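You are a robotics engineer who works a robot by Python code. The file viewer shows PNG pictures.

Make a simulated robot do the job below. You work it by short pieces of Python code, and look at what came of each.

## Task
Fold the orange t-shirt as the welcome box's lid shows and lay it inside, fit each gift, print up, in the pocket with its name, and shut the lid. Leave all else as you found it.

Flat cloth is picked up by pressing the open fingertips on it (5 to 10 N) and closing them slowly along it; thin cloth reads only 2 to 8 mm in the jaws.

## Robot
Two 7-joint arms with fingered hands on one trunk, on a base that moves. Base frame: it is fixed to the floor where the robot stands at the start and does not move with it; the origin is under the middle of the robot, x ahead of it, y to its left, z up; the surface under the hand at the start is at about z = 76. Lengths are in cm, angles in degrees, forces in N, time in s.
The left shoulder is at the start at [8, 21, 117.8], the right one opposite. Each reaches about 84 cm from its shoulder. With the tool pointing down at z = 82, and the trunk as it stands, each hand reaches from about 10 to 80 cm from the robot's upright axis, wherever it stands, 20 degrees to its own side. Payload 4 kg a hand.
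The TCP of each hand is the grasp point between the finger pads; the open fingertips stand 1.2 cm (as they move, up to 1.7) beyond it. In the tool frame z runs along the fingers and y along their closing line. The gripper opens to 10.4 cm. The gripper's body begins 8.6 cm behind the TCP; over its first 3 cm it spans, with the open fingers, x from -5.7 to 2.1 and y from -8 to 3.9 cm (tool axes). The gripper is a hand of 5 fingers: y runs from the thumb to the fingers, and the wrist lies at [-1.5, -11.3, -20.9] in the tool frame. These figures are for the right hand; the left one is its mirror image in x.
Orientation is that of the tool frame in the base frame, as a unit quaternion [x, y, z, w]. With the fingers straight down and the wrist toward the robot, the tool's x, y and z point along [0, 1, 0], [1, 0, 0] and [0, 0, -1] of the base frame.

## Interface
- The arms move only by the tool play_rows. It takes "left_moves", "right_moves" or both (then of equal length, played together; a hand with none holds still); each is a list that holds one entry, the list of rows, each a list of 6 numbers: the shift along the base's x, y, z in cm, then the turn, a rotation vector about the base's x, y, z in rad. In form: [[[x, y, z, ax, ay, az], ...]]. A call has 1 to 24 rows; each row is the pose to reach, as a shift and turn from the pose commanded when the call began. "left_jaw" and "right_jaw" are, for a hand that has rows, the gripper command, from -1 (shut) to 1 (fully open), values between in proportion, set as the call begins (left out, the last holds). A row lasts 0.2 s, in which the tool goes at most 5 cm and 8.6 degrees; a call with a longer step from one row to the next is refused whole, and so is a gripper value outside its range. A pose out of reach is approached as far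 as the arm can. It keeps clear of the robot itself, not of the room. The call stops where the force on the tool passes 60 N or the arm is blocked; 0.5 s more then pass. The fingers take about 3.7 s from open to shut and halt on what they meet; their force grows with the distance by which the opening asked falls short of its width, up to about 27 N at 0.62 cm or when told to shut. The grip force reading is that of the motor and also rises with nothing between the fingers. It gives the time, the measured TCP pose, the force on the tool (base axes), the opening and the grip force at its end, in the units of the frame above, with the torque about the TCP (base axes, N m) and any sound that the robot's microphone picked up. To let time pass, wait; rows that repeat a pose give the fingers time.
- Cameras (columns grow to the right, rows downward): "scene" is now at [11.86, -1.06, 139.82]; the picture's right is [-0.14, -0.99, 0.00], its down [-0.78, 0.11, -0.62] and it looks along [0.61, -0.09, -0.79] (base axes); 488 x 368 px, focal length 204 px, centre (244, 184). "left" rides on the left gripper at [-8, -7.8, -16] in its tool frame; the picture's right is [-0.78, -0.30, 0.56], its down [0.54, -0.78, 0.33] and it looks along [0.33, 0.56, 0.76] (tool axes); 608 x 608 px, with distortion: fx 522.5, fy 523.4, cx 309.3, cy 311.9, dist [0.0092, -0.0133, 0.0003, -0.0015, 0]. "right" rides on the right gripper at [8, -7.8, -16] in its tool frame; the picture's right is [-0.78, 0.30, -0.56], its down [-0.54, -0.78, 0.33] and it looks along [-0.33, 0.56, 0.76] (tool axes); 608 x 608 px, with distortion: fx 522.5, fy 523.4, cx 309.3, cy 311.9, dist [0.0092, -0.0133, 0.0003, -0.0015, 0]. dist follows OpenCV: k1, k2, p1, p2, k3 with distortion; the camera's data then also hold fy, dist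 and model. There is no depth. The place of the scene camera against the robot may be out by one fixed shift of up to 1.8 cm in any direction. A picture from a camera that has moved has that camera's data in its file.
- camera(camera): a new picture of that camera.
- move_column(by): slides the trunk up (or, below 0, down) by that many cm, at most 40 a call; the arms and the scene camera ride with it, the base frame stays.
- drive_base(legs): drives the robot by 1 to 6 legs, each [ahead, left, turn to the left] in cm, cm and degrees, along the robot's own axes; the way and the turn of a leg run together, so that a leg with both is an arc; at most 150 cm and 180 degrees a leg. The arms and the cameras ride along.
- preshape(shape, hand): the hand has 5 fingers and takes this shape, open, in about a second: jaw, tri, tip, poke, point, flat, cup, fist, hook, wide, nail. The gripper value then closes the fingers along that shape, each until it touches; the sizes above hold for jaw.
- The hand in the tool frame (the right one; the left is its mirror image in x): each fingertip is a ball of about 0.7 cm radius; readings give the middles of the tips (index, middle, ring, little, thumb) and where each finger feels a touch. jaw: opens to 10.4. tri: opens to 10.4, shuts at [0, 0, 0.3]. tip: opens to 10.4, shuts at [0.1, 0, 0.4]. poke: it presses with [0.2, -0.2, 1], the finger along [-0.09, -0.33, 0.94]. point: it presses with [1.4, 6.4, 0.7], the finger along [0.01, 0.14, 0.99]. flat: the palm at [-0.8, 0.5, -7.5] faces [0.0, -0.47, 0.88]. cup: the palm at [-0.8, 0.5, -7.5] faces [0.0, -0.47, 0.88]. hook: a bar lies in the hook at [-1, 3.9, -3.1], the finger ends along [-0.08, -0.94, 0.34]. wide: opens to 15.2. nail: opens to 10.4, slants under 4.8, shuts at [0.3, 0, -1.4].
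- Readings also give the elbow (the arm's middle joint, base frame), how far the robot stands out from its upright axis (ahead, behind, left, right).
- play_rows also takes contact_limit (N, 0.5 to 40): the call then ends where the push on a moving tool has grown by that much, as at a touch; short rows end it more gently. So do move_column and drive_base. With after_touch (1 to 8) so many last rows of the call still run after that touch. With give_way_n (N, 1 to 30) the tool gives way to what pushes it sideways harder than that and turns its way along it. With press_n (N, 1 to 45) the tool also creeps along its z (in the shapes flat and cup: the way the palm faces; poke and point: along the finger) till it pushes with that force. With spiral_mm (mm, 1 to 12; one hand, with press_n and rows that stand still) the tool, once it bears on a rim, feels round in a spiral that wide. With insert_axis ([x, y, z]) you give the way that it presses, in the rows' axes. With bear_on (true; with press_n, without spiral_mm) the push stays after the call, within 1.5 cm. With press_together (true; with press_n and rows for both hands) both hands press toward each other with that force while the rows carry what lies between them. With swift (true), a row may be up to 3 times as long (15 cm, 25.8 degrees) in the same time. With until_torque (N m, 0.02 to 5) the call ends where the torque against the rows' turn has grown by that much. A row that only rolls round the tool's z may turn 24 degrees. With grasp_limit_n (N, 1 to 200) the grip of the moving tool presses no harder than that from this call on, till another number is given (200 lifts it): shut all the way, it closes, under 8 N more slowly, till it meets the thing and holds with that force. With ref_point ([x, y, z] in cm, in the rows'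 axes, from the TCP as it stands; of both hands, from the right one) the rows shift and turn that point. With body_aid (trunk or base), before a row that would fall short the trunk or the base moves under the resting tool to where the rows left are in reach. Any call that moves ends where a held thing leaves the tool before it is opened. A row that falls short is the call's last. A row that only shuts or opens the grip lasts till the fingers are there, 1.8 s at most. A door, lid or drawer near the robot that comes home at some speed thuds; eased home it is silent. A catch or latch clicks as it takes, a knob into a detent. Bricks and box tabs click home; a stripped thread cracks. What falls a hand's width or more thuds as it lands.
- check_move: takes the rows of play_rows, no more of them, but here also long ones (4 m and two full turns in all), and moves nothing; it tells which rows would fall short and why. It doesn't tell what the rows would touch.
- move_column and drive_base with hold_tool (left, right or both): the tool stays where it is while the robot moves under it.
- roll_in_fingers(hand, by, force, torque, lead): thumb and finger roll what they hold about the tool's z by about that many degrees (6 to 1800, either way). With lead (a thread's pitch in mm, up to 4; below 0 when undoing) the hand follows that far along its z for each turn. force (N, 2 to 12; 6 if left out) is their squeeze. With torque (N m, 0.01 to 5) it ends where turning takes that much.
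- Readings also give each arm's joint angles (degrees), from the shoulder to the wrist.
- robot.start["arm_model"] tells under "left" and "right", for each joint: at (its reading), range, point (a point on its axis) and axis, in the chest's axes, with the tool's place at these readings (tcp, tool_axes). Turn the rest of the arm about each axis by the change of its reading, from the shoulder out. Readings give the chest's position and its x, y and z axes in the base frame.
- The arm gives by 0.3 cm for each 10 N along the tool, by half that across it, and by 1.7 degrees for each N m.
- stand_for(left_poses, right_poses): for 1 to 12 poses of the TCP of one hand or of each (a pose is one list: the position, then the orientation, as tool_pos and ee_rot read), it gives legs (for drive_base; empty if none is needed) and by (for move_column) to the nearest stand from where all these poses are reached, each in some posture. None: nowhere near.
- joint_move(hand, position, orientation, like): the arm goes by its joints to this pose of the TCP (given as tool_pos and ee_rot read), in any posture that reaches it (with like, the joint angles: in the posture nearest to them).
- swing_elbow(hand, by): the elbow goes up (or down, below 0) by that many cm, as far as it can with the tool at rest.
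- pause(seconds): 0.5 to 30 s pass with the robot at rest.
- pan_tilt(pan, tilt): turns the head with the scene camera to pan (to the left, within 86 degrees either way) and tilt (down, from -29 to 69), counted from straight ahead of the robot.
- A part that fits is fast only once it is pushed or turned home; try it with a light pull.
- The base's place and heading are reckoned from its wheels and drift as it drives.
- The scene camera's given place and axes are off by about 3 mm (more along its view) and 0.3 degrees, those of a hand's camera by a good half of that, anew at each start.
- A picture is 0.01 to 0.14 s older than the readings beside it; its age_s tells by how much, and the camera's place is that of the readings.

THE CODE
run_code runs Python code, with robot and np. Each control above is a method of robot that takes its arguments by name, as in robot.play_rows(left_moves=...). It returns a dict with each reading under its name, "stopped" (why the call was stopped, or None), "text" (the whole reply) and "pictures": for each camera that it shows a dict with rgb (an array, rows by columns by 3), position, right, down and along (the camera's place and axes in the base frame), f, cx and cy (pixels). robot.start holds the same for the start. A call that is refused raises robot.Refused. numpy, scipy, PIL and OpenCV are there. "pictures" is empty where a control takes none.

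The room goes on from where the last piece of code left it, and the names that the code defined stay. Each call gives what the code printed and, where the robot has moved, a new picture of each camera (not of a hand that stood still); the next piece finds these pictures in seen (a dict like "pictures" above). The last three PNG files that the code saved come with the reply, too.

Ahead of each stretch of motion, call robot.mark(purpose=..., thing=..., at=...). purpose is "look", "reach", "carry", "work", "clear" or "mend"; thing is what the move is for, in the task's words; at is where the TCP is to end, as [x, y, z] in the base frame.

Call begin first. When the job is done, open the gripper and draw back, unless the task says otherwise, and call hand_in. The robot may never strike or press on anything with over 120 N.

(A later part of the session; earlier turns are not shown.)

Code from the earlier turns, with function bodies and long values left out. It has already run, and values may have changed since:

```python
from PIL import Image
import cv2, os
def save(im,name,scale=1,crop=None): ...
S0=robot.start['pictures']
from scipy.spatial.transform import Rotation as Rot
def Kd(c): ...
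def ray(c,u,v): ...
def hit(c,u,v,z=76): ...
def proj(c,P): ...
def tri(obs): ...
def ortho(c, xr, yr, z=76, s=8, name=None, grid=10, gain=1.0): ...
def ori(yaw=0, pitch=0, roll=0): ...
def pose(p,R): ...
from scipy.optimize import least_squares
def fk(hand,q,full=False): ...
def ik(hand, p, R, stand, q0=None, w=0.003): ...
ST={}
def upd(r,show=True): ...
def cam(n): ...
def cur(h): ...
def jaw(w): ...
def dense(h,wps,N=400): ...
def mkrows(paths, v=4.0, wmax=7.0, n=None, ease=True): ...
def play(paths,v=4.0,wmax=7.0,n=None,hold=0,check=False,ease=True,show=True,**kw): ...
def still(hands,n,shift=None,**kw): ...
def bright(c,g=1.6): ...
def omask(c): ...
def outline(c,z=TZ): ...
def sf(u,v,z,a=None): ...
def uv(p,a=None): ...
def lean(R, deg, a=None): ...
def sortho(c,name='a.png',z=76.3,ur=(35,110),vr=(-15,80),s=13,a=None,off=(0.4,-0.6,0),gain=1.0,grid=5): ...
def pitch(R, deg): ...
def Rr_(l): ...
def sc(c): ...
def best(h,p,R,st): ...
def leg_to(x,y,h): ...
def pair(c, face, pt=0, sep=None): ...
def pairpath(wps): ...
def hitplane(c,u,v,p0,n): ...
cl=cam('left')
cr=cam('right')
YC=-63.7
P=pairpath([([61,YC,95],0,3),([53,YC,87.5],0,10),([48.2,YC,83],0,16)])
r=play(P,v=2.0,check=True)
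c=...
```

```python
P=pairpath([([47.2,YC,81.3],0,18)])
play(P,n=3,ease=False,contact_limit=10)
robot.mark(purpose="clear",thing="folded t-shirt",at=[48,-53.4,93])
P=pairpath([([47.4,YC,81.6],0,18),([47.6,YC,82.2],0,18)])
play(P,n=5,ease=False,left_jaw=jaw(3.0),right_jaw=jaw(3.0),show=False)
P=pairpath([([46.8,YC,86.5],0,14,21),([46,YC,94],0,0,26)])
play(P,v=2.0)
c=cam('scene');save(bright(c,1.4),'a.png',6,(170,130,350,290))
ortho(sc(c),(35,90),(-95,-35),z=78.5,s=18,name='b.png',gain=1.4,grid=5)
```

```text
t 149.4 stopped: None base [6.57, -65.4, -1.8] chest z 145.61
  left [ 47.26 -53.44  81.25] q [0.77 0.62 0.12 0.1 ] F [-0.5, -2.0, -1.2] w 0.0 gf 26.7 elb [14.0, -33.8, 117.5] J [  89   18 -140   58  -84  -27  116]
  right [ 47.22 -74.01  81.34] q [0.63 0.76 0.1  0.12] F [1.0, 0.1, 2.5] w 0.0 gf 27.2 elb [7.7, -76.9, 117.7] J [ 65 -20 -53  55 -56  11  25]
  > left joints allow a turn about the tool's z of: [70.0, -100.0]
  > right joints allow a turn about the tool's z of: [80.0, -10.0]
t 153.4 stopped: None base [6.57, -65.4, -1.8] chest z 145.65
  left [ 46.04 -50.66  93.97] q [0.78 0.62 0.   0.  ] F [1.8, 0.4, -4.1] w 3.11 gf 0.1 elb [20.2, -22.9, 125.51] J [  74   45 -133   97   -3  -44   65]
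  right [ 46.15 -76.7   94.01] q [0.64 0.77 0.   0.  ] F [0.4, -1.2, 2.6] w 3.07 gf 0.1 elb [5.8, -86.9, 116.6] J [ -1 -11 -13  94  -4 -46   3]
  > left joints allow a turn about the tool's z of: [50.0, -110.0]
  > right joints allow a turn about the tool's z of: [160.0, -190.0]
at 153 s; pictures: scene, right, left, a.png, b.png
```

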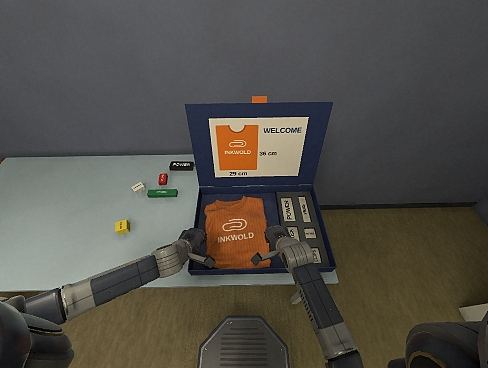

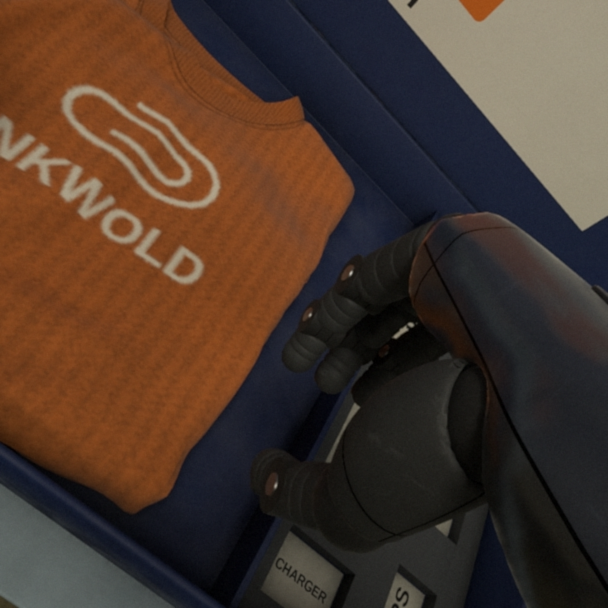

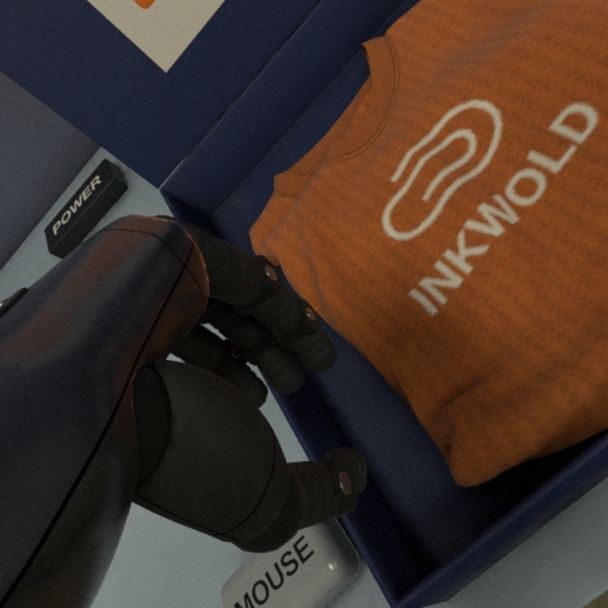

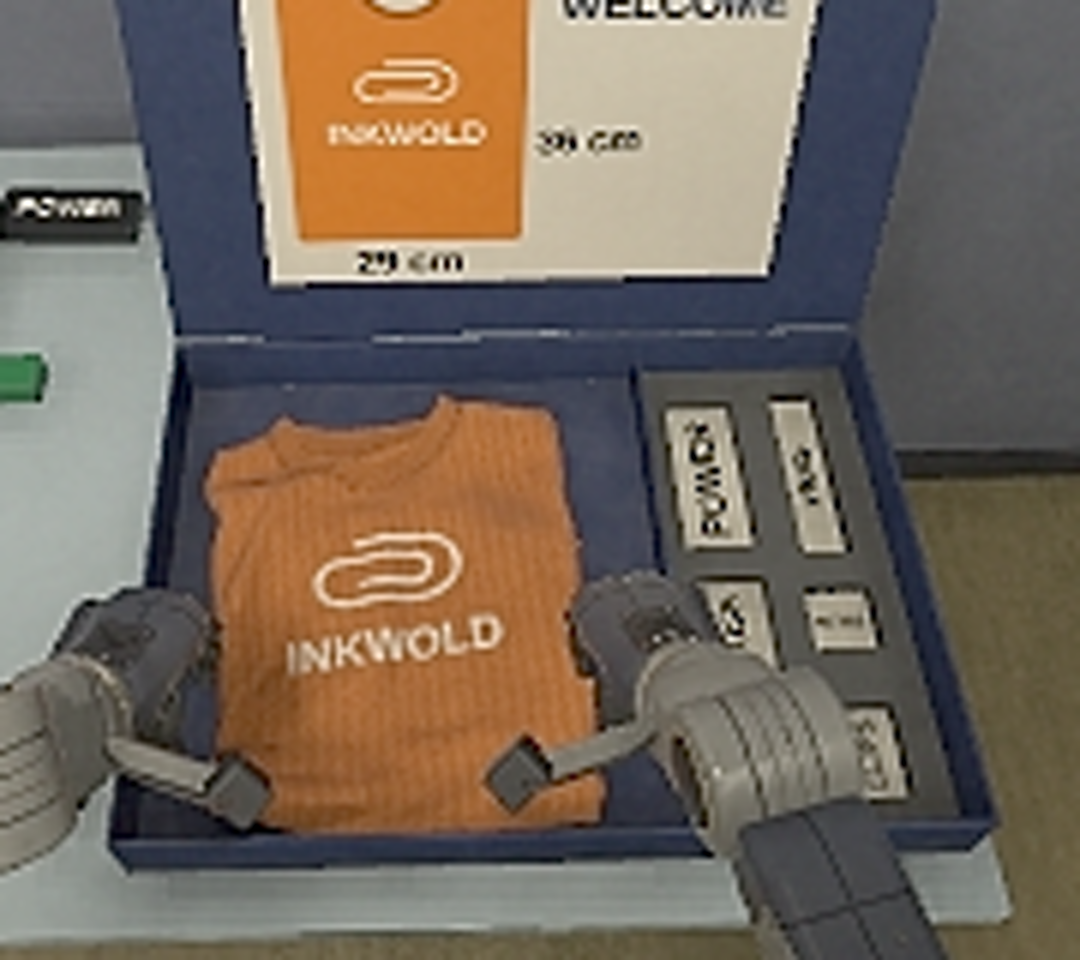

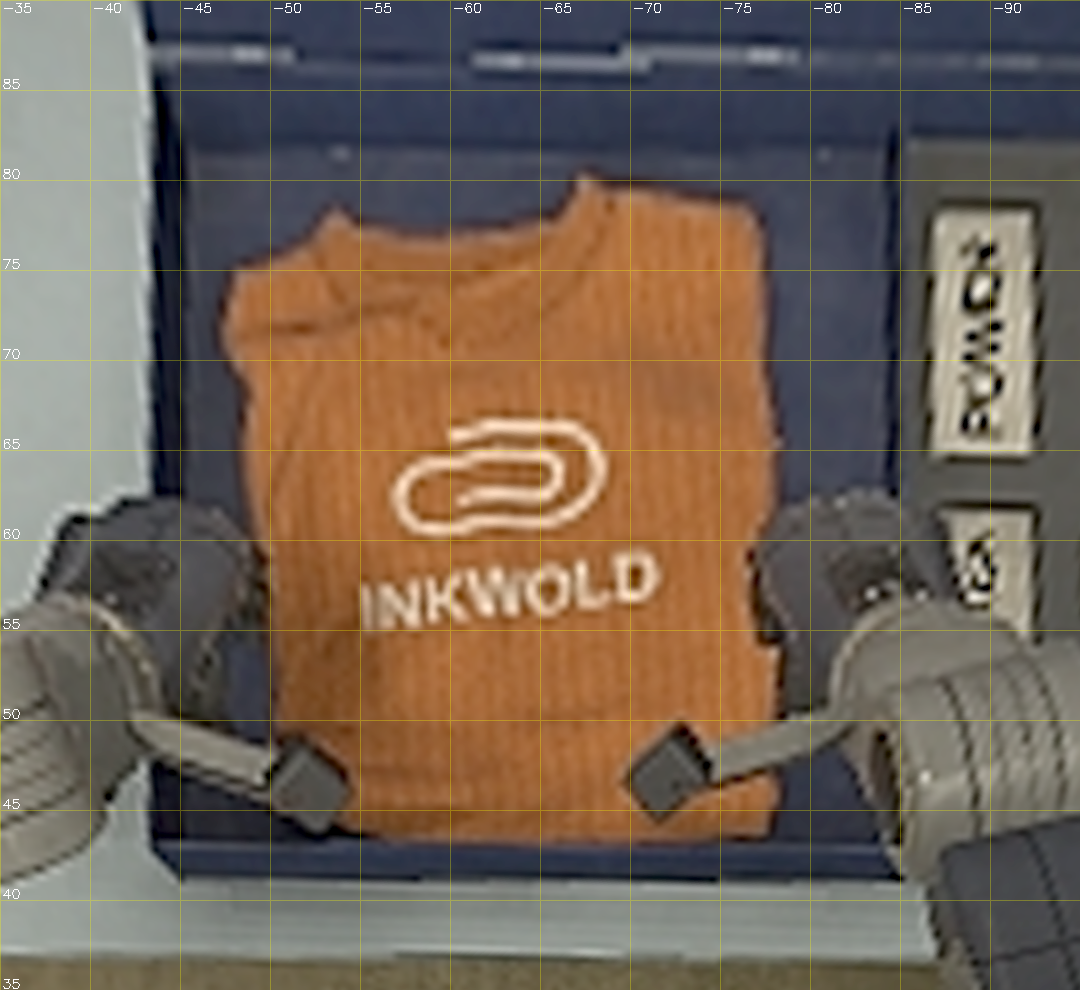

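```python
cl=seen['left'];cr=seen['right'];cS=c;clS=cl;crS=cr
a=ortho(cl,(38,86),(-84,-42),z=79,s=16,gain=1.4,grid=5);b=ortho(cr,(38,86),(-84,-42),z=79,s=16,gain=1.4,grid=5)
Image.fromarray(np.hstack([a,b])).save('a.png')
# plane sweep
zs=np.arange(76.5,84.1,0.25);best_=[];
def g(c,z): 
    im=ortho(c,(42,84),(-80,-44),z=z,s=8,grid=0).astype(np.float32);m=(im.sum(-1)>0).astype(np.float32)
    im=np.log(im[...,1]+8);im=im-cv2.GaussianBlur(im,(0,0),8);return im,m
sco=[]
for z in zs:
    A,ma=g(cl,z);B,mb=g(cr,z);f=lambda x:cv2.GaussianBlur(x,(0,0),10)
    sco.append(f(A*B)/np.sqrt(f(A*A)*f(B*B)+1e-9)*(f(ma*mb)>0.98))
sco=np.array(sco);H=zs[sco.argmax(0)];Cf=sco.max(0)
for i in range(8,H.shape[0],20): print('%5.1f'%(84-i/8),' '.join('%5.1f'%H[i,j] if Cf[i,j]>0.6 else '    .' for j in range(8,H.shape[1],20)))
```

```text
83.0     .     .     .     .     .     .  76.5     .     .     .     .     .     .     .
 80.5     .     .     .     .     .     .  76.5  76.5  79.5  79.5     .     .     .     .
 78.0     .     .     .     .     .  77.0  76.5  76.5  78.8  79.5  78.8     .     .     .
 75.5     .     .     .     .     .  78.0  77.8  77.8  78.5  78.5     .     .     .     .
 73.0     .     .     .     .     .  79.2  80.0  78.5     .  78.2     .     .     .     .
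 70.5     .     .     .     .     .     .  82.0     .  76.5     .     .     .     .     .
 68.0     .     .     .     .     .     .  78.8  79.0  79.2  79.2     .     .  76.8     .
 65.5     .     .     .     .     .  79.2  79.2  79.5  79.8  79.5  79.5     .     .     .
 63.0     .     .     .     .  79.2  79.5  79.0  79.5  79.0  79.0  79.2     .     .     .
 60.5     .     .     .     .     .  79.5  79.2  79.5  78.5  78.8  79.0     .     .     .
 58.0     .     .     .     .     .     .  79.0  79.0  78.2  78.8     .     .     .     .
 55.5     .     .     .     .     .     .     .  79.0  78.2     .     .     .     .     .
 53.0     .     .     .     .     .     .     .     .     .     .     .     .     .     .
 50.5     .     .     .     .     .     .     .     .     .     .     .     .     .     .
 48.0     .     .     .     .     .     .     .     .     .     .     .     .     .     .
 45.5     .     .     .     .     .     .     .     .     .     .     .     .     .     .
 43.0     .     .     .     .     .     .     .     .     .     .     .     .     .     .
at 153 s; pictures: a.png
```

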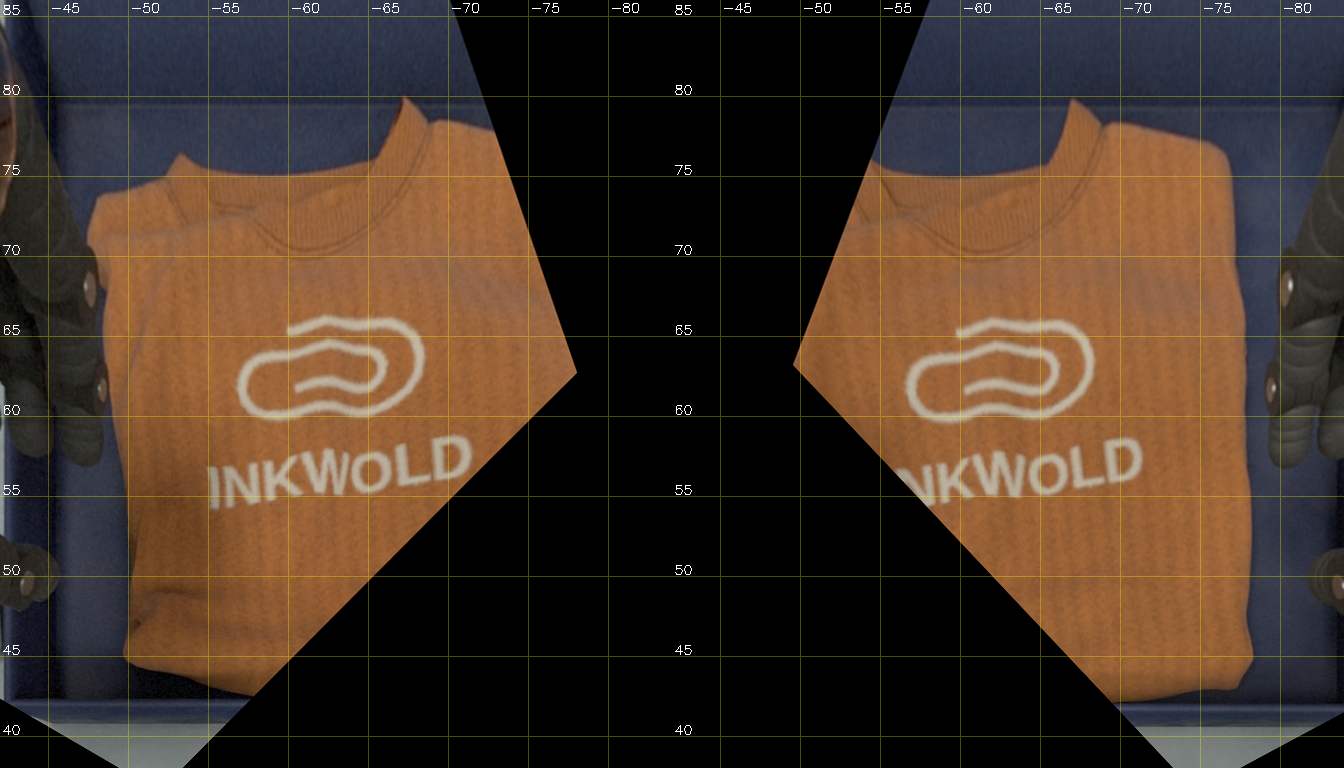

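```python
fs=sorted(os.listdir('pics'));print(len(fs),fs[:12],fs[-6:])
im=Image.open('pics/'+[f for f in fs if f.endswith('png')][-1]);print(im.info)
save(bright(S0['right'],1.3),'a.png',4,(140,0,510,240))
save(bright(crS,1.5),'b.png',4,(220,440,500,608))
```

```text
288 ['000_left.json', '000_left.png', '000_right.json', '000_right.png', '000_scene.json', '000_scene.png', '001_left.json', '001_left.png', '001_right.json', '001_right.png', '001_scene.json', '001_scene.png'] ['144_left.json', '144_left.png', '144_right.json', '144_right.png', '144_scene.json', '144_scene.png']
{}
at 153 s; pictures: a.png, b.png
```

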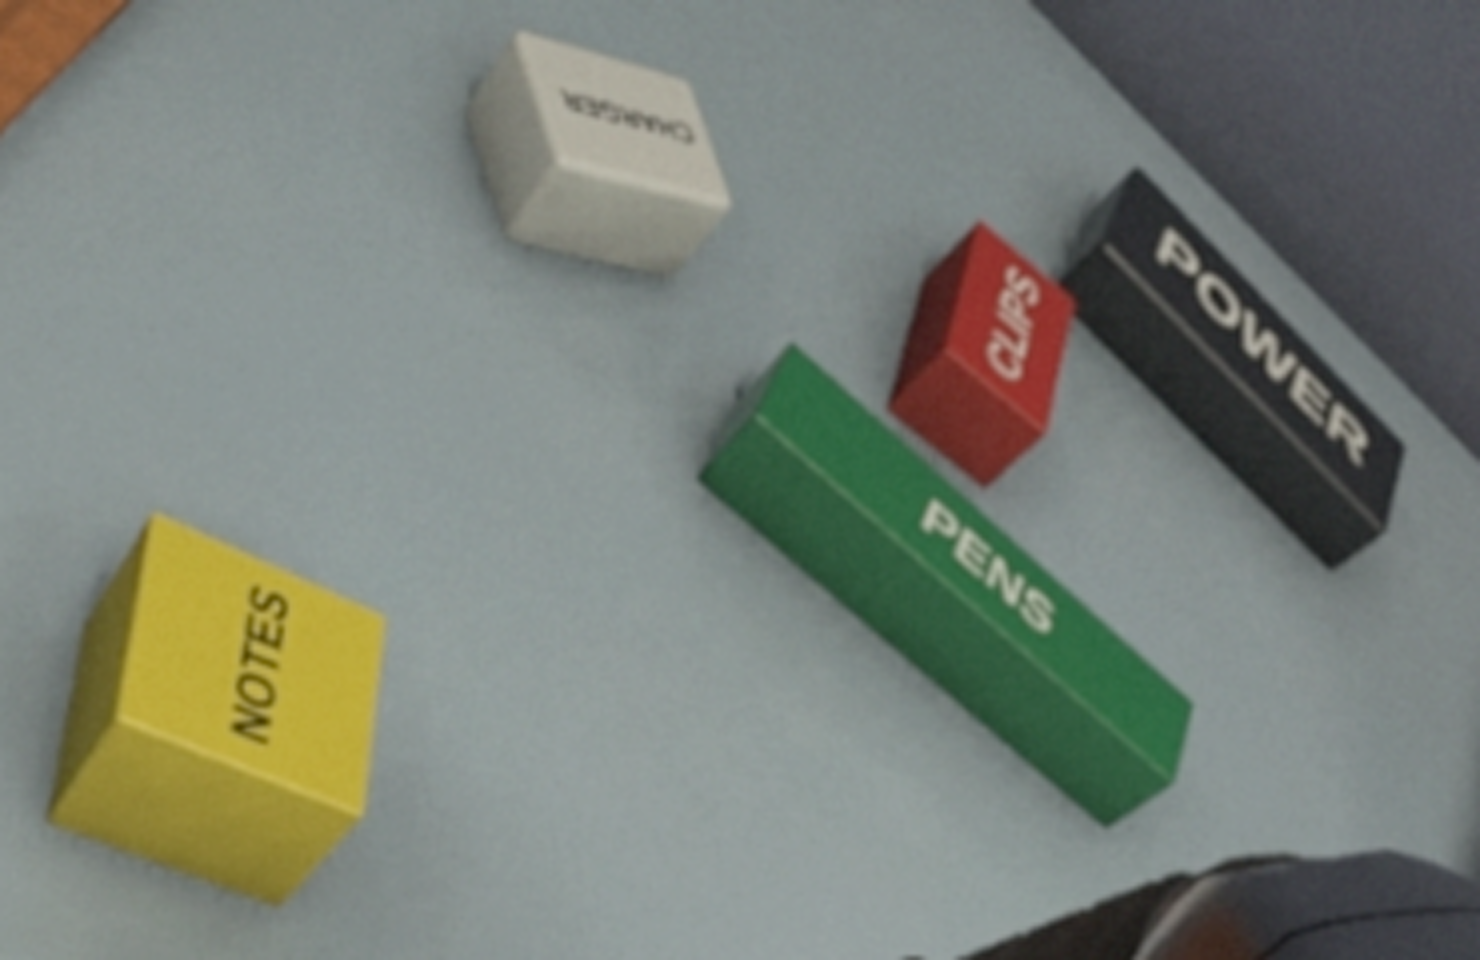

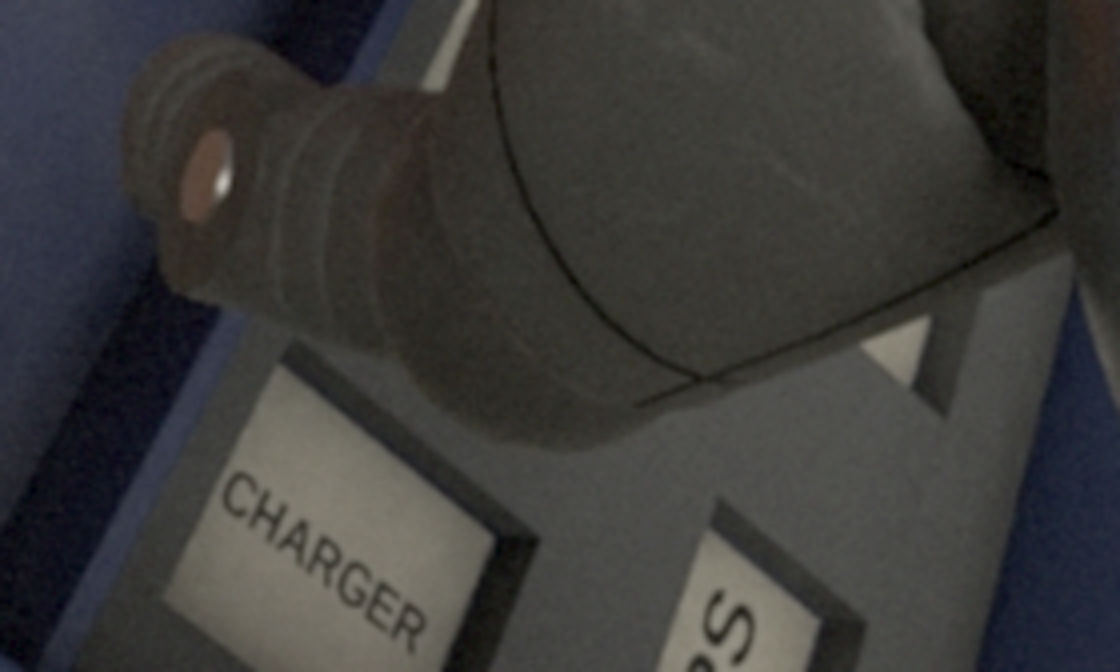

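```python
import json
def load(n,k):
    d=json.load(open('pics/%03d_%s.json'%(n,k)));d={a:(np.array(b) if isinstance(b,list) else b) for a,b in d.items()}
    d['rgb']=np.array(Image.open('pics/%03d_%s.png'%(n,k)).convert('RGB'));return d
print(open('pics/144_left.json').read())
TAB=76.0
def corners(p,z0=TAB):
    x,y,yaw,L,W,H=p;a=np.radians(yaw);e1=np.array([np.cos(a),np.sin(a),0]);e2=np.array([-np.sin(a),np.cos(a),0])
    return {(i,j,k):np.array([x,y,z0+k*H])+i*L/2*e1+j*W/2*e2 for i in(-1,1) for j in(-1,1) for k in(0,1)}
def fitbox(obs,p0,free=range(6),z0=TAB):
    # obs: (cam,u,v,level) ; corner identity by nearest
    p0=np.array(p0,float);free=list(free)
    for it in range(3):
        C=corners(p0,z0);ids=[]
        for c,u,v,k in obs:
            ks=[q for q in C if q[2]==k];uvs=proj(c,[C[q] for q in ks]);ids.append(ks[np.argmin(np.linalg.norm(uvs-[u,v],axis=1))])
        def f(x):
            p=p0.copy();p[free]=x;C=corners(p,z0)
            return np.concatenate([proj(c,C[q])[0]-[u,v] for (c,u,v,k),q in zip(obs,ids)])
        s=least_squares(f,p0[free]);p0[free]=s.x
    return p0,np.sqrt(np.mean(s.fun**2))
def O(c,pts,off=(0,0),s=1): return [(c,(u+0.5)/s-0.5+off[0],(v+0.5)/s-0.5+off[1],k) for u,v,k in pts]
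r0=S0['right'];G={}
D={'NOTES':([(153,512,1),(387,616,1),(362,815,1),(117,722,1),(49,819,0),(278,907,0)],[63.5,-8,12,4.7,4.7,4]),
 'CHARGER':([(517,30,1),(690,78,1),(732,206,1),(558,162,1),(510,238,0),(672,279,0)],[88,-8,-45,5.3,3.6,4]),
 'PENS':([(792,342,1),(1193,704,1),(1174,780,1),(758,416,1),(698,479,0),(1107,828,0)],[84,-22.5,90,15,3.2,3.5]),
 'CLIPS':([(980,220,1),(1077,301,1),(1046,431,1),(948,349,1),(889,409,0),(985,488,0)],[94,-21,0,6,3.6,3.5]),
 'POWER':([(1137,166,1),(1405,447,1),(1386,529,1),(1107,245,1),(1333,571,0),(1058,283,0)],[104,-30,90,13.5,5,3])}
for k,(pts,p0) in D.items():
    G[k],e=fitbox(O(r0,pts,(140,0),4),p0);print(k,G[k],round(e,2))
# pocket: rim corner above floor corner
def px(u,v,off=(220,440),s=4): return ((u+.5)/s-.5+off[0],(v+.5)/s-.5+off[1])
for top,bot in [((298,340),(280,362)),((541,540),(495,538)),((722,496),(708,529)),((866,621),(822,622)),((945,420),(912,387))]:
    b=hit(crS,*px(*bot),76.6);r_=ray(crS,*px(*top));p=crS['position']
    t=np.linalg.lstsq(r_[:2,None],(b-p)[:2],rcond=None)[0][0];print(b,p+t*r_)
ortho(crS,(40,64),(-104,-80),z=78.3,s=36,name='a.png',gain=1.5,grid=2)
```

```text
{"position": [36.76, -56.85, 109.98], "right": [-0.4561, -0.6929, -0.5586], "down": [-0.6424, 0.6907, -0.3322], "along": [0.616, 0.2073, -0.76], "f": 522.5, "cx": 309.3, "cy": 311.9, "fy": 523.4, "dist": [0.0092, -0.0133, 0.0003, -0.0015, 0], "model": "radial", "age_s": 0.025}
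NOTES [64.24 -8.37 18.86  4.98  4.94  3.83] 0.39
CHARGER [ 88.4   -8.62 -48.74   5.62   4.08   2.78] 0.48
PENS [ 84.36 -22.99  90.32  15.47   3.45   2.7 ] 0.16
CLIPS [ 94.42 -21.02   5.36   6.52   3.88   2.71] 0.24
POWER [105.3  -30.24  87.63  13.94   5.37   2.2 ] 0.55
[ 48.56 -87.59  76.6 ] [ 48.84 -87.4   77.21]
[ 48.51 -93.01  76.6 ] [ 48.53 -93.    77.93]
[ 51.2  -97.38  76.6 ] [ 51.71 -97.1   77.02]
[  51.23 -100.69   76.6 ] [  51.31 -100.65   77.77]
[  56.49 -101.19   76.6 ] [  55.95 -101.52   77.42]
at 153 s; pictures: a.png
```

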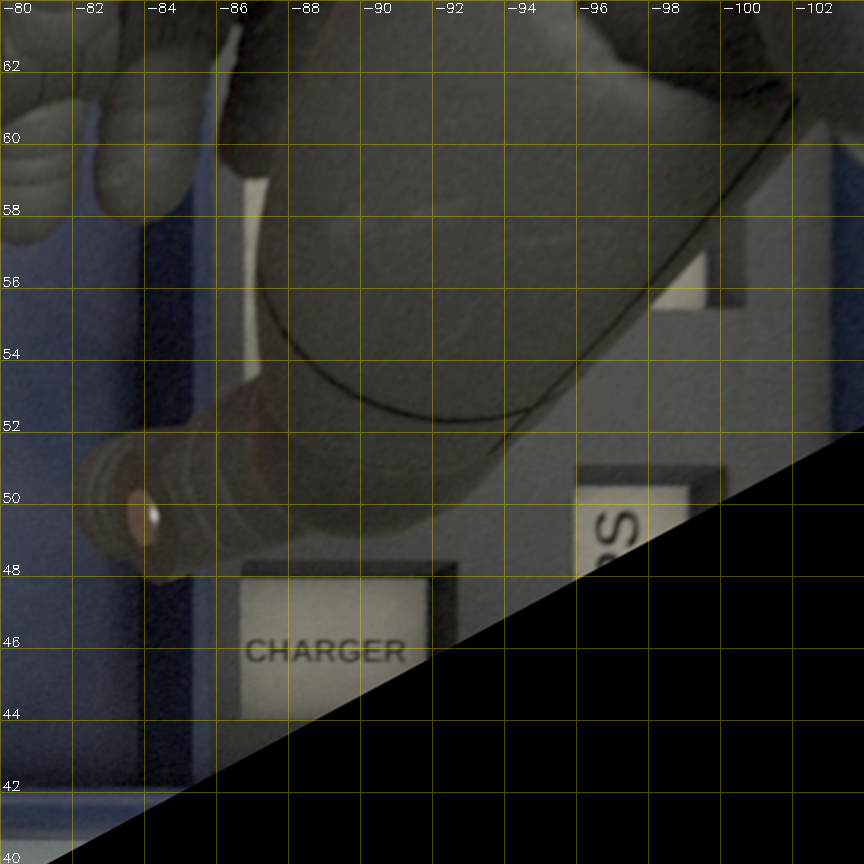

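```python
# finger joints in the tool frame, from the right camera
def totool(c,h,u,v,xt):
    p,R=cur(h);o=R.inv().apply(np.array(c['position'])-p);r_=R.inv().apply(ray(c,u,v));return o+r_*(xt-o[0])/r_[0]
print(ST['right_fingertips'])
for nm,u,v,xt in [('idx dip',308,316,1.3),('idx pip',348,272,1.5),('thumb ip',272,484,0.9)]: print(nm,totool(crS,'right',u,v,xt))
def leanx(R,deg): return R*Rot.from_euler('y',deg,degrees=True)
print(leanx(ori(-85),15).apply([0,0,1]))
T={'pPOWER':([105,-30.3,78.2],ori(-2.4)),'pPENS':([84.2,-23,78.3],ori(0)),'pCHG':([88.2,-8.6,78.3],ori(-48.7)),'pCHG2':([88.2,-8.6,78.3],ori(41)),'pCLIPS+':([94.2,-21,78.3],ori(95)),
 'pCLIPS-':([94.2,-21,78.3],leanx(ori(-85),15)),'pNOTES':([64,-8.4,79],ori(19)),'pMOUSE':([47.5,-37,78.3],ori(3)),
 'POWER':([71.8,-89.9,79],ori(-90)),'PENS':([71.5,-98.3,79],ori(-90)),'CHG':([46.3,-89.9,79],ori(-90)),'CLIPS':([47.8,-98.3,79],ori(-90)),'NOTES0':([58.3,-98.3,80],ori(0)),'NOTES90':([58.3,-98.3,80],ori(-90)),'MOUSE':([56.8,-89.9,79],ori(-90))}
for st in [(27,-60,-20,115),(27,-58,-30,115),(25,-57,-40,115)]:
    print(st)
    for k,(p,R) in T.items():
        q,e,el=best('left',p,R,st);print('  %-8s'%k,q.round().astype(int),round(e,1),el.round())
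```

```text
[[0.63, 2.2, 0.35], [-1.05, 2.2, 0.35], [-2.75, 2.24, 0.01], [-4.34, 2.51, -1.23], [0.0, -2.29, 0.3]]
idx dip [ 1.3   3.25 -0.78]
idx pip [ 1.5   4.12 -3.16]
thumb ip [ 0.9  -3.36 -1.84]
[ 0.26  0.02 -0.97]
(27, -60, -20, 115)
  pPOWER   [ 53  66 -70  35  62 -45  -3] 0.0 [ 64. -26. 102.]
  pPENS    [ 86  29 -43  87  32 -73 -19] 0.0 [ 46. -30.  88.]
  pCHG     [  69   73  -28    5   64  -82 -102] 1.1 [ 60. -21. 104.]
  pCHG2    [ 82  46 -48  64  19 -64  24] 0.0 [ 51. -24.  93.]
  pCLIPS+  [ 52  68 -77  40  30 -90 106] 0.0 [ 64. -27. 103.]
  pCLIPS-  [  57   72  -47    7   85  -85 -129] 0.0 [ 64. -25. 104.]
  pNOTES   [ 99  18 -10  96  31 -88 -44] 0.0 [ 43. -35.  86.]
  pMOUSE   [ 104   90 -144  144   16  -62   88] 12.3 [ 44. -13. 117.]
  POWER    [  2  61 -75  60  69 -52 -19] 0.0 [ 67. -49. 100.]
  PENS     [-18  67 -67  35  74 -49 -26] 0.0 [ 65. -58. 102.]
  CHG      [-10  54 -88  91  34 -61  35] 0.0 [ 64. -53.  98.]
  CLIPS    [-24  62 -83  69  45 -53  29] 0.0 [ 62. -60. 101.]
  NOTES0   [-47  72 -80  35  35 -89 105] 0.0 [ 55. -68. 105.]
  NOTES90  [-17  64 -79  61  58 -50   8] 0.0 [ 65. -57. 102.]
  MOUSE    [  0  58 -86  84  48 -54  16] 0.0 [ 66. -50.  99.]
(27, -58, -30, 115)
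  pPOWER   [ 65  56 -49  46  43 -54  -6] 0.0 [ 64. -28.  97.]
  pPENS    [ 89  22 -28  91  29 -78 -28] 0.0 [ 49. -35.  87.]
  pCHG     [  81   72  -27    5   63  -84 -104] 0.2 [ 62. -21. 104.]
  pCHG2    [ 93  41 -41  69  15 -66  17] 0.0 [ 52. -26.  91.]
  pCLIPS+  [ 68  64 -75  50  25 -94 106] 0.0 [ 65. -25. 101.]
  pCLIPS-  [  76   66  -50   23   85  -87 -123] 0.0 [ 62. -23. 102.]
  pNOTES   [104  18   3  96  30 -92 -51] 0.0 [ 47. -37.  86.]
  pMOUSE   [ 104   86 -144  144   19  -72   95] 15.1 [ 52. -14. 114.]
  POWER    [ 14  60 -78  68  65 -52 -12] 0.0 [ 70. -49. 100.]
  PENS     [ -5  65 -71  45  70 -49 -17] 0.0 [ 68. -57. 102.]
  CHG      [ -3  53 -88  93  31 -63  39] 0.0 [ 66. -55.  97.]
  CLIPS    [-16  61 -83  72  41 -55  34] 0.0 [ 64. -61. 100.]
  NOTES0   [-38  70 -79  40  34 -93 109] 0.0 [ 57. -69. 105.]
  NOTES90  [ -6  63 -81  66  53 -51  15] 0.0 [ 67. -58. 101.]
  MOUSE    [ 10  56 -87  88  44 -56  21] 0.0 [ 69. -50.  98.]
(25, -57, -40, 115)
  pPOWER   [ 76  56 -46  44  43 -54 -11] 0.0 [ 64. -30.  97.]
  pPENS    [ 98  24 -22  88  29 -79 -32] 0.0 [ 50. -37.  87.]
  pCHG     [  93   73  -38    5   73  -83 -105] 1.4 [ 61. -22. 105.]
  pCHG2    [101  42 -33  65  14 -65  11] 0.0 [ 53. -29.  91.]
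  pCLIPS+  [ 80  64 -75  49  25 -92 103] 0.0 [ 64. -27. 102.]
  pCLIPS-  [  84   70  -48   13   84  -88 -129] 0.0 [ 64. -25. 103.]
  pNOTES   [104  22  18  91  26 -94 -56] 0.0 [ 50. -37.  87.]
  pMOUSE   [ 104   85 -144  144   21  -80  103] 16.5 [ 57. -18. 114.]
  POWER    [ 29  58 -80  73  64 -53 -11] 0.0 [ 70. -49.  99.]
  PENS     [ 11  63 -73  53  68 -50 -14] 0.0 [ 69. -57. 101.]
  CHG      [ 11  50 -90  98  28 -65  39] 0.0 [ 66. -55.  96.]
  CLIPS    [ -2  59 -84  78  38 -57  35] 0.0 [ 65. -61.  99.]
  NOTES0   [-23  68 -78  49  31 -97 110] 0.0 [ 59. -69. 103.]
  NOTES90  [  8  62 -82  73  51 -53  16] 0.0 [ 68. -58. 101.]
  MOUSE    [ 24  54 -89  93  42 -57  21] 0.0 [ 69. -51.  97.]
at 153 s; pictures: none, as the robot has not moved
```

```python
robot.mark(purpose="reach",thing="MOUSE gift",at=[47.6,-36.8,78.4])
upd(robot.move_column(by=-29,hold_tool='both'))
P={'left':[([45.5,-42,91],ori(-4)),([45,-37,87],ori(3))],'right':[([46.5,-93,97],ori(42)),([47,-111,98],ori(68))]}
r=play(P,v=3.5,wmax=7,check=True)
if 'every row is in reach' in r['text']:
    play(P,v=3.5,wmax=7,left_jaw=jaw(8.0))
    cl=cam('left');cr=cam('right')
    ortho(cl,(38,58),(-47,-27),z=78.5,s=40,name='a.png',gain=1.3,grid=2)
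    ortho(cr,(38,86),(-108,-80),z=77.9,s=24,name='b.png',gain=1.5,grid=2)
```

```text
t 158.2 stopped: None base [6.57, -65.4, -1.8] chest z 116.8
  left [ 46.01 -50.7   94.08] q [0.78 0.62 0.   0.  ] F [0.7, -0.3, -2.1] w 3.11 gf 0.0 elb [27.4, -18.5, 108.6] J [ 62  74 -88 133  48 -82  57]
  right [ 46.13 -76.62  94.06] q [0.64 0.77 0.   0.  ] F [1.6, -1.9, 2.5] w 3.07 gf 0.1 elb [22.8, -86.6, 88.2] J [  -4   22  -15  129    1 -113    9]
check 11 every row is in reach
left fingertips at the last pose, as now bent (base frame): [[47.2, -37.5, 86.5], [47.1, -35.8, 86.5], [47.1, -34.2, 86.9], [47.3, -32.6, 88.1], [42.7, -37.1, 86.6]]
right fingertips at the last pose, as now bent (base frame): [[47.2, -108.8, 97.6], [48.8, -109.4, 97.6], [50.3, -109.9, 98.0], [51.9, -110.3, 99.2], [46.1, -113.2, 97.7]]
t 161.6 stopped: None base [6.57, -65.4, -1.8] chest z 116.71
  left [ 44.96 -37.02  86.92] q [0.69 0.73 0.   0.  ] F [1.1, 0.1, -1.5] w 8.03 gf 0.1 elb [10.2, -16.9, 105.8] J [  97   68 -106  129   38  -64   45]
  right [  46.99 -111.08   97.98] q [0.19 0.98 0.   0.  ] F [0.4, -1.7, 0.9] w 3.07 gf 0.0 elb [18.6, -113.8, 105.2] J [  75   70  -52   70   94 -110  -74]
  > left joints allow a turn about the tool's z of: [220.0, -50.0]
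  > right joints allow a turn about the tool's z of: [190.0, -60.0]
at 162 s; pictures: scene, right, left, a.png, b.png
```

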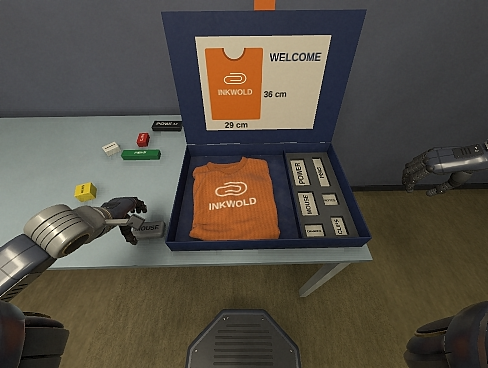

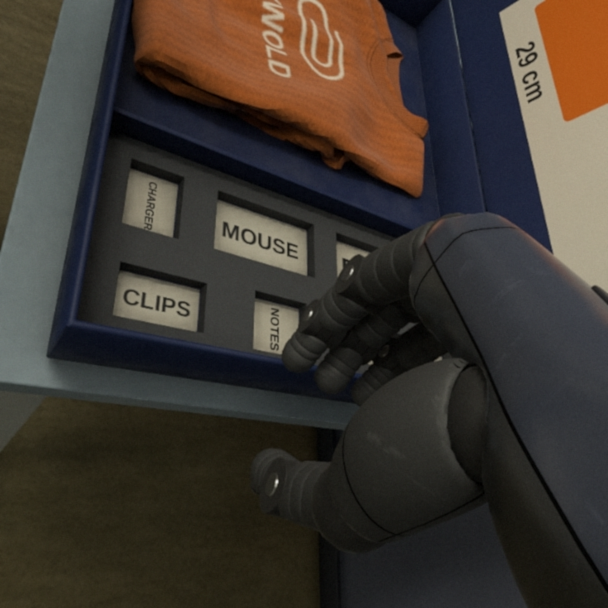

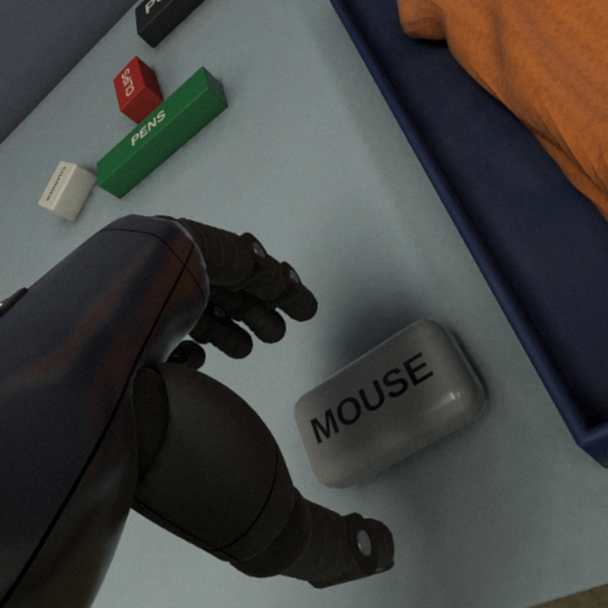

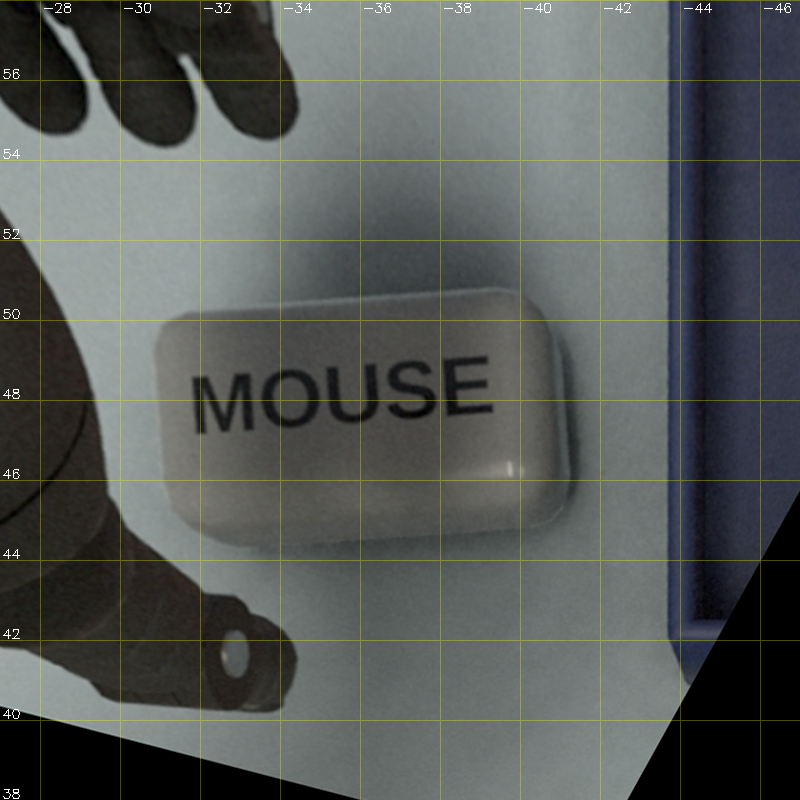

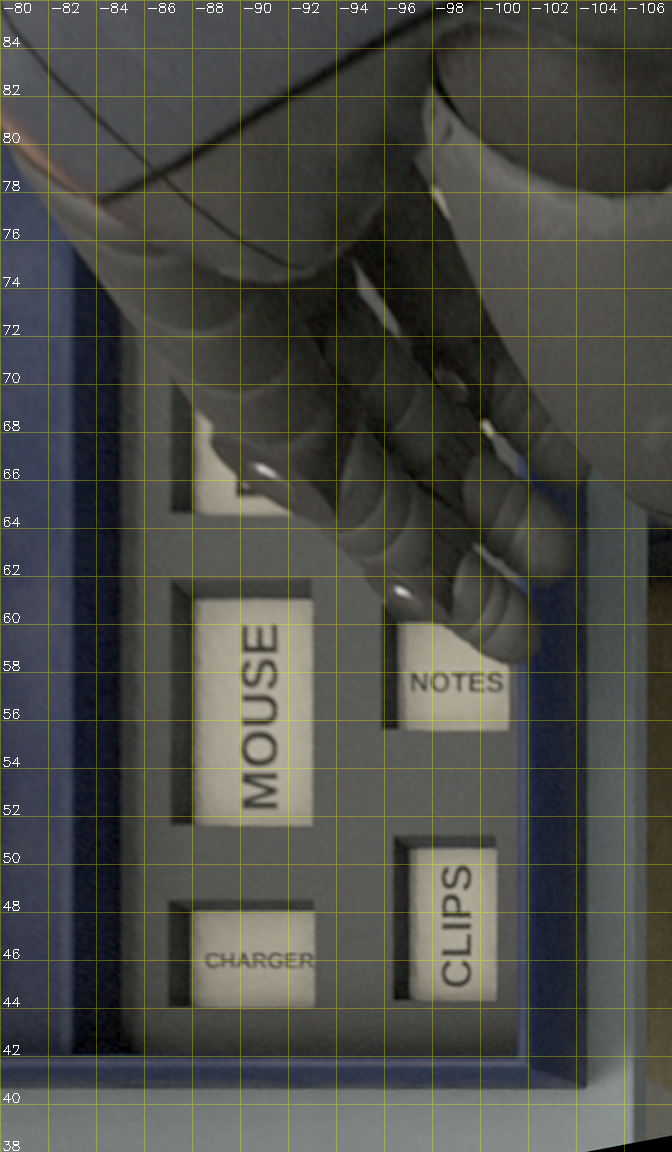

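```python
clM=cl;crP=cr
def sweep(c1,c2,xr,yr,zs,s=25):
    out=[]
    for z in zs:
        A=ortho(c1,xr,yr,z=z,s=s,grid=0)[...,1].astype(float);B=ortho(c2,xr,yr,z=z,s=s,grid=0)[...,1].astype(float)
        A=np.log(A+5);B=np.log(B+5);A-=cv2.GaussianBlur(A,(0,0),12);B-=cv2.GaussianBlur(B,(0,0),12)
        out.append((A*B).mean()/A.std()/B.std())
    return zs[np.argmax(out)],max(out)
print(sweep(clS,clM,(47,49.3),(-39,-33),np.arange(77.5,81,0.05)))
# silhouette fit of a rounded box
def sil_pts(p,z0=TAB):
    x,y,yaw,L,W,H,r=p;C=np.array(list(corners([x,y,yaw,L-2*r,W-2*r,H-2*r],z0+r).values()))
    th,ph=np.meshgrid(np.linspace(0,2*np.pi,24,endpoint=False),np.linspace(-np.pi/2,np.pi/2,13))
    S=np.stack([np.cos(th)*np.cos(ph),np.sin(th)*np.cos(ph),np.sin(ph)],-1).reshape(-1,3)
    return (C[:,None]+r*S[None]).reshape(-1,3)
def hull(c,P): return cv2.convexHull(proj(c,P).astype(np.float32))
zt=sweep(clS,clM,(47,49.3),(-39,-33),np.arange(77.5,81,0.05))[0]
pts=[(31.8,50.2),(35,50.45),(39.3,50.8),(30.87,49),(31.1,46),(31.25,45.3),(33.5,44.37),(36,44.55),(39.5,44.8),(41.2,46),(41.0,48.8),(40.6,50.2),(31.1,49.9)]
uvs=proj(clM,[[x,-y,78.5] for y,x in pts])
def f(q):
    h=hull(clM,sil_pts([q[0],q[1],q[2],q[3],q[4],zt-TAB,q[5]]))
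    return [cv2.pointPolygonTest(h,(float(u),float(v)),True) for u,v in uvs]
s=least_squares(f,[47.9,-36,94,9.8,5.5,0.9],diff_step=1e-3,x_scale=[1,1,10,1,1,1]);print(s.x,zt-TAB,np.round(s.fun,1))
G['MOUSE']=np.r_[s.x[:5],zt-TAB]
```

```text
(np.float64(79.1999999999999), np.float64(0.7925551919895067))
[ 47.8  -35.88  94.32   9.92   5.52   1.06] 3.1999999999999034 [ 0.2  0.1 -0.3  0.1  0.1 -0.3  0.3  0.1 -0.2  0.2 -0.1 -0.1  0.2]
at 162 s; pictures: none, as the robot has not moved
```

```python
Rg=ori(4.3)
play({'left':[([47.6,-36.1,82],Rg),([47.8,-36.1,78.45],Rg)]},v=2.2,left_jaw=jaw(7.2))
r=still(['left'],3,left_jaw=-1,grasp_limit_n=12)
print(ST['left_fingertips'])
cG=cam('left');pG,RG=cur('left')
ortho(cG,(41,55),(-43,-29),z=79.2,s=50,name='a.png',gain=1.3,grid=1)
```

```text
t 163.1 stopped: None base [6.57, -65.4, -1.8] chest z 116.6
  left [ 47.84 -36.1   78.45] q [ 0.68  0.73 -0.   -0.  ] F [2.8, -0.4, -1.8] w 7.25 gf 0.0 elb [11.4, -18.6, 101.8] J [  95   59 -116  115   26  -54   45]
  right [  46.99 -111.02   97.93] q [0.19 0.98 0.   0.  ] F [0.9, -2.2, 0.8] w 3.07 gf 0.0 elb [18.6, -113.8, 105.1] J [  75   70  -52   70   94 -110  -74]
  > left joints allow a turn about the tool's z of: [30.0, -80.0]
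t 165.1 stopped: None base [6.57, -65.4, -1.8] chest z 116.6
  left [ 47.83 -36.09  78.49] q [ 0.68  0.73 -0.   -0.  ] F [3.0, -0.5, -1.8] w 5.0 gf 11.4 elb [11.4, -18.6, 101.8] J [  95   59 -116  115   26  -54   45]
  right [  46.99 -111.02   97.92] q [0.19 0.98 0.   0.  ] F [0.9, -2.2, 1.0] w 3.07 gf 0.1 elb [18.6, -113.8, 105.1] J [  75   70  -52   70   94 -110  -74]
  > left_mean force: [2.81, -0.49, -1.78]
  > left_touch: [[-0.66, 2.58, 0.4], [1.13, 2.35, 0.45], [2.72, 2.41, -0.05], -, [-0.06, -3.14, 0.32]]
  > right_mean force: [0.92, -2.17, 0.94]
  > left joints allow a turn about the tool's z of: [30.0, -80.0]
[[-0.58, 3.02, 0.41], [1.1, 3.03, 0.39], [2.59, 2.88, -0.02], [4.32, 4.31, -1.16], [-0.14, -3.64, 0.34]]
at 165 s; pictures: scene, left, a.png
```

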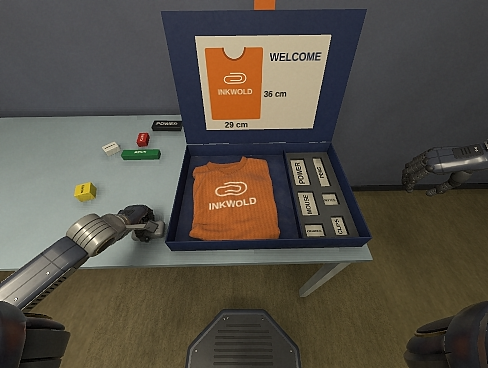

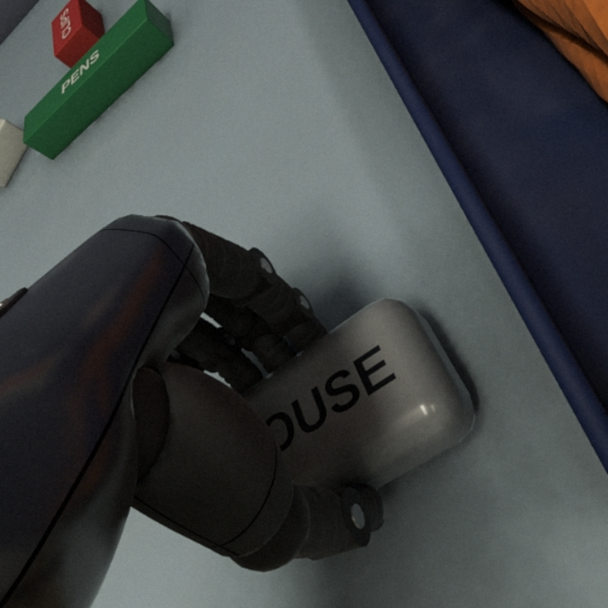

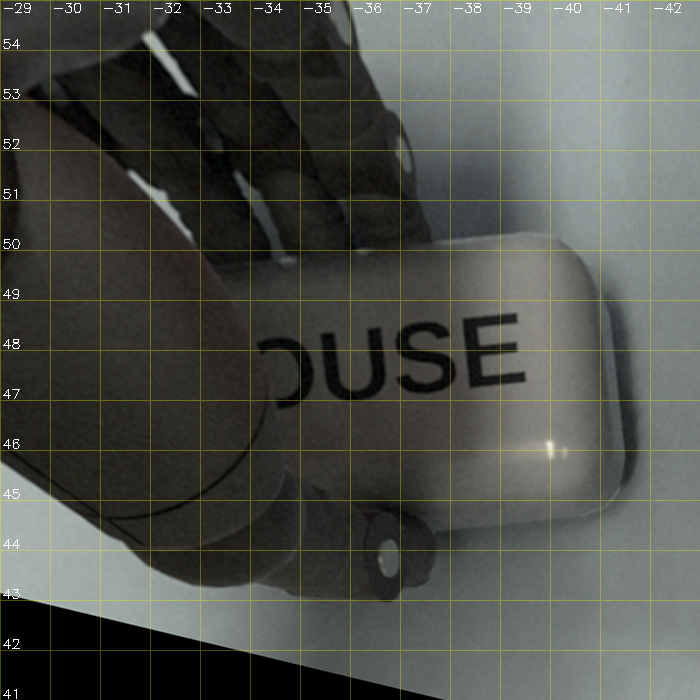

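```python
def xf(c,p,R):
    # camera expressed in the frame (p,R)
    d=dict(c);d['position']=R.inv().apply(np.array(c['position'])-p)
    for k in('right','down','along'): d[k]=R.inv().apply(np.array(c[k]))
    return d
def samp(c,P):
    uv_=np.nan_to_num(proj(c,P),nan=-10).astype(np.float32);g=np.log(cv2.GaussianBlur(c['rgb'].astype(np.float32).mean(-1),(0,0),1.0)+5)
    from scipy.ndimage import map_coordinates
    return map_coordinates(g,[uv_[:,1],uv_[:,0]],order=1,mode='nearest')
from scipy.optimize import minimize
def track(cref,pref,Rref,cnow,p0,R0_,xr,yr,zt):
    # gift frame: origin bottom centre, x along its long side; patch on the top face
    X,Y=np.meshgrid(np.arange(*xr,0.04),np.arange(*yr,0.04));Pl=np.stack([X.ravel(),Y.ravel(),np.full(X.size,zt)],-1)
    def nz(a):
        a=a.reshape(X.shape);a=a-cv2.GaussianBlur(a,(0,0),12);a=a.ravel();return (a-a.mean())/a.std()
    A=nz(samp(cref,pref+Rref.apply(Pl)))
    def pr(q): return p0+R0_.apply([q[0],q[1],0]),R0_*Rot.from_euler('z',q[2]*10,degrees=True)
    def f(q):
        p,R=pr(q);return -np.mean(A*nz(samp(cnow,p+R.apply(Pl))))
    st=min(([a,b,c_] for a in np.arange(-.6,.61,.15) for b in np.arange(-.6,.61,.15) for c_ in (-.3,0,.3)),key=f)
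    s=minimize(f,st,method='Nelder-Mead',options=dict(initial_simplex=np.array(st)+np.r_[[np.zeros(3)],np.eye(3)*.08],xatol=.003,fatol=1e-4))
    print('track',s.x*[1,1,10],round(-s.fun,3));return pr(s.x)
def Rz(a): return Rot.from_euler('z',a,degrees=True)
g=G['MOUSE'];pg0=np.array([g[0],g[1],TAB]);Rg0=Rz(g[2])
pg,Rgn=track(clM,pg0,Rg0,cG,pg0,Rg0,(-4,0.8),(-1.1,1.1),g[5])
IN=(RG.inv().apply(pg-pG),RG.inv()*Rgn);print(pg,Rgn.as_euler('xyz',degrees=True),IN[0])
def tool_for(pg,Rg_):
    R=Rg_*IN[1].inv();return np.array(pg,float)-R.apply(IN[0]),R
PK={'MOUSE':(56.77,-89.99),'CHARGER':(46.27,-90.0),'CLIPS':(47.78,-98.46),'NOTES':(58.3,-98.5)}
pt,Rt=tool_for([*PK['MOUSE'],80.8],Rz(0));print(pt,(Rt*ori().inv()).as_euler('xyz',degrees=True))
P={'left':[([47.8,-36.1,83],Rg),([48.5,-40,88.5],ori(-2)),([52,-62,89.5],ori(-45)),([pt[0],pt[1]+3,87.5],Rt),(pt,Rt)]}
r=play(P,v=4,check=True)
```

```text
track [0.02 0.16 2.01] 0.982
[ 47.64 -35.88  76.  ] [ 0.    0.   96.33] [ 0.23 -0.17  2.49]
[ 56.54 -90.16  83.29] [ -0.07   0.25 -92.2 ]
check 18 every row is in reach
left fingertips at the last pose, as now bent (base frame): [[55.9, -93.1, 82.8], [57.6, -93.2, 82.8], [59.2, -93.1, 83.2], [60.7, -94.6, 84.4], [56.6, -86.5, 82.9]]
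at 165 s; pictures: scene
```

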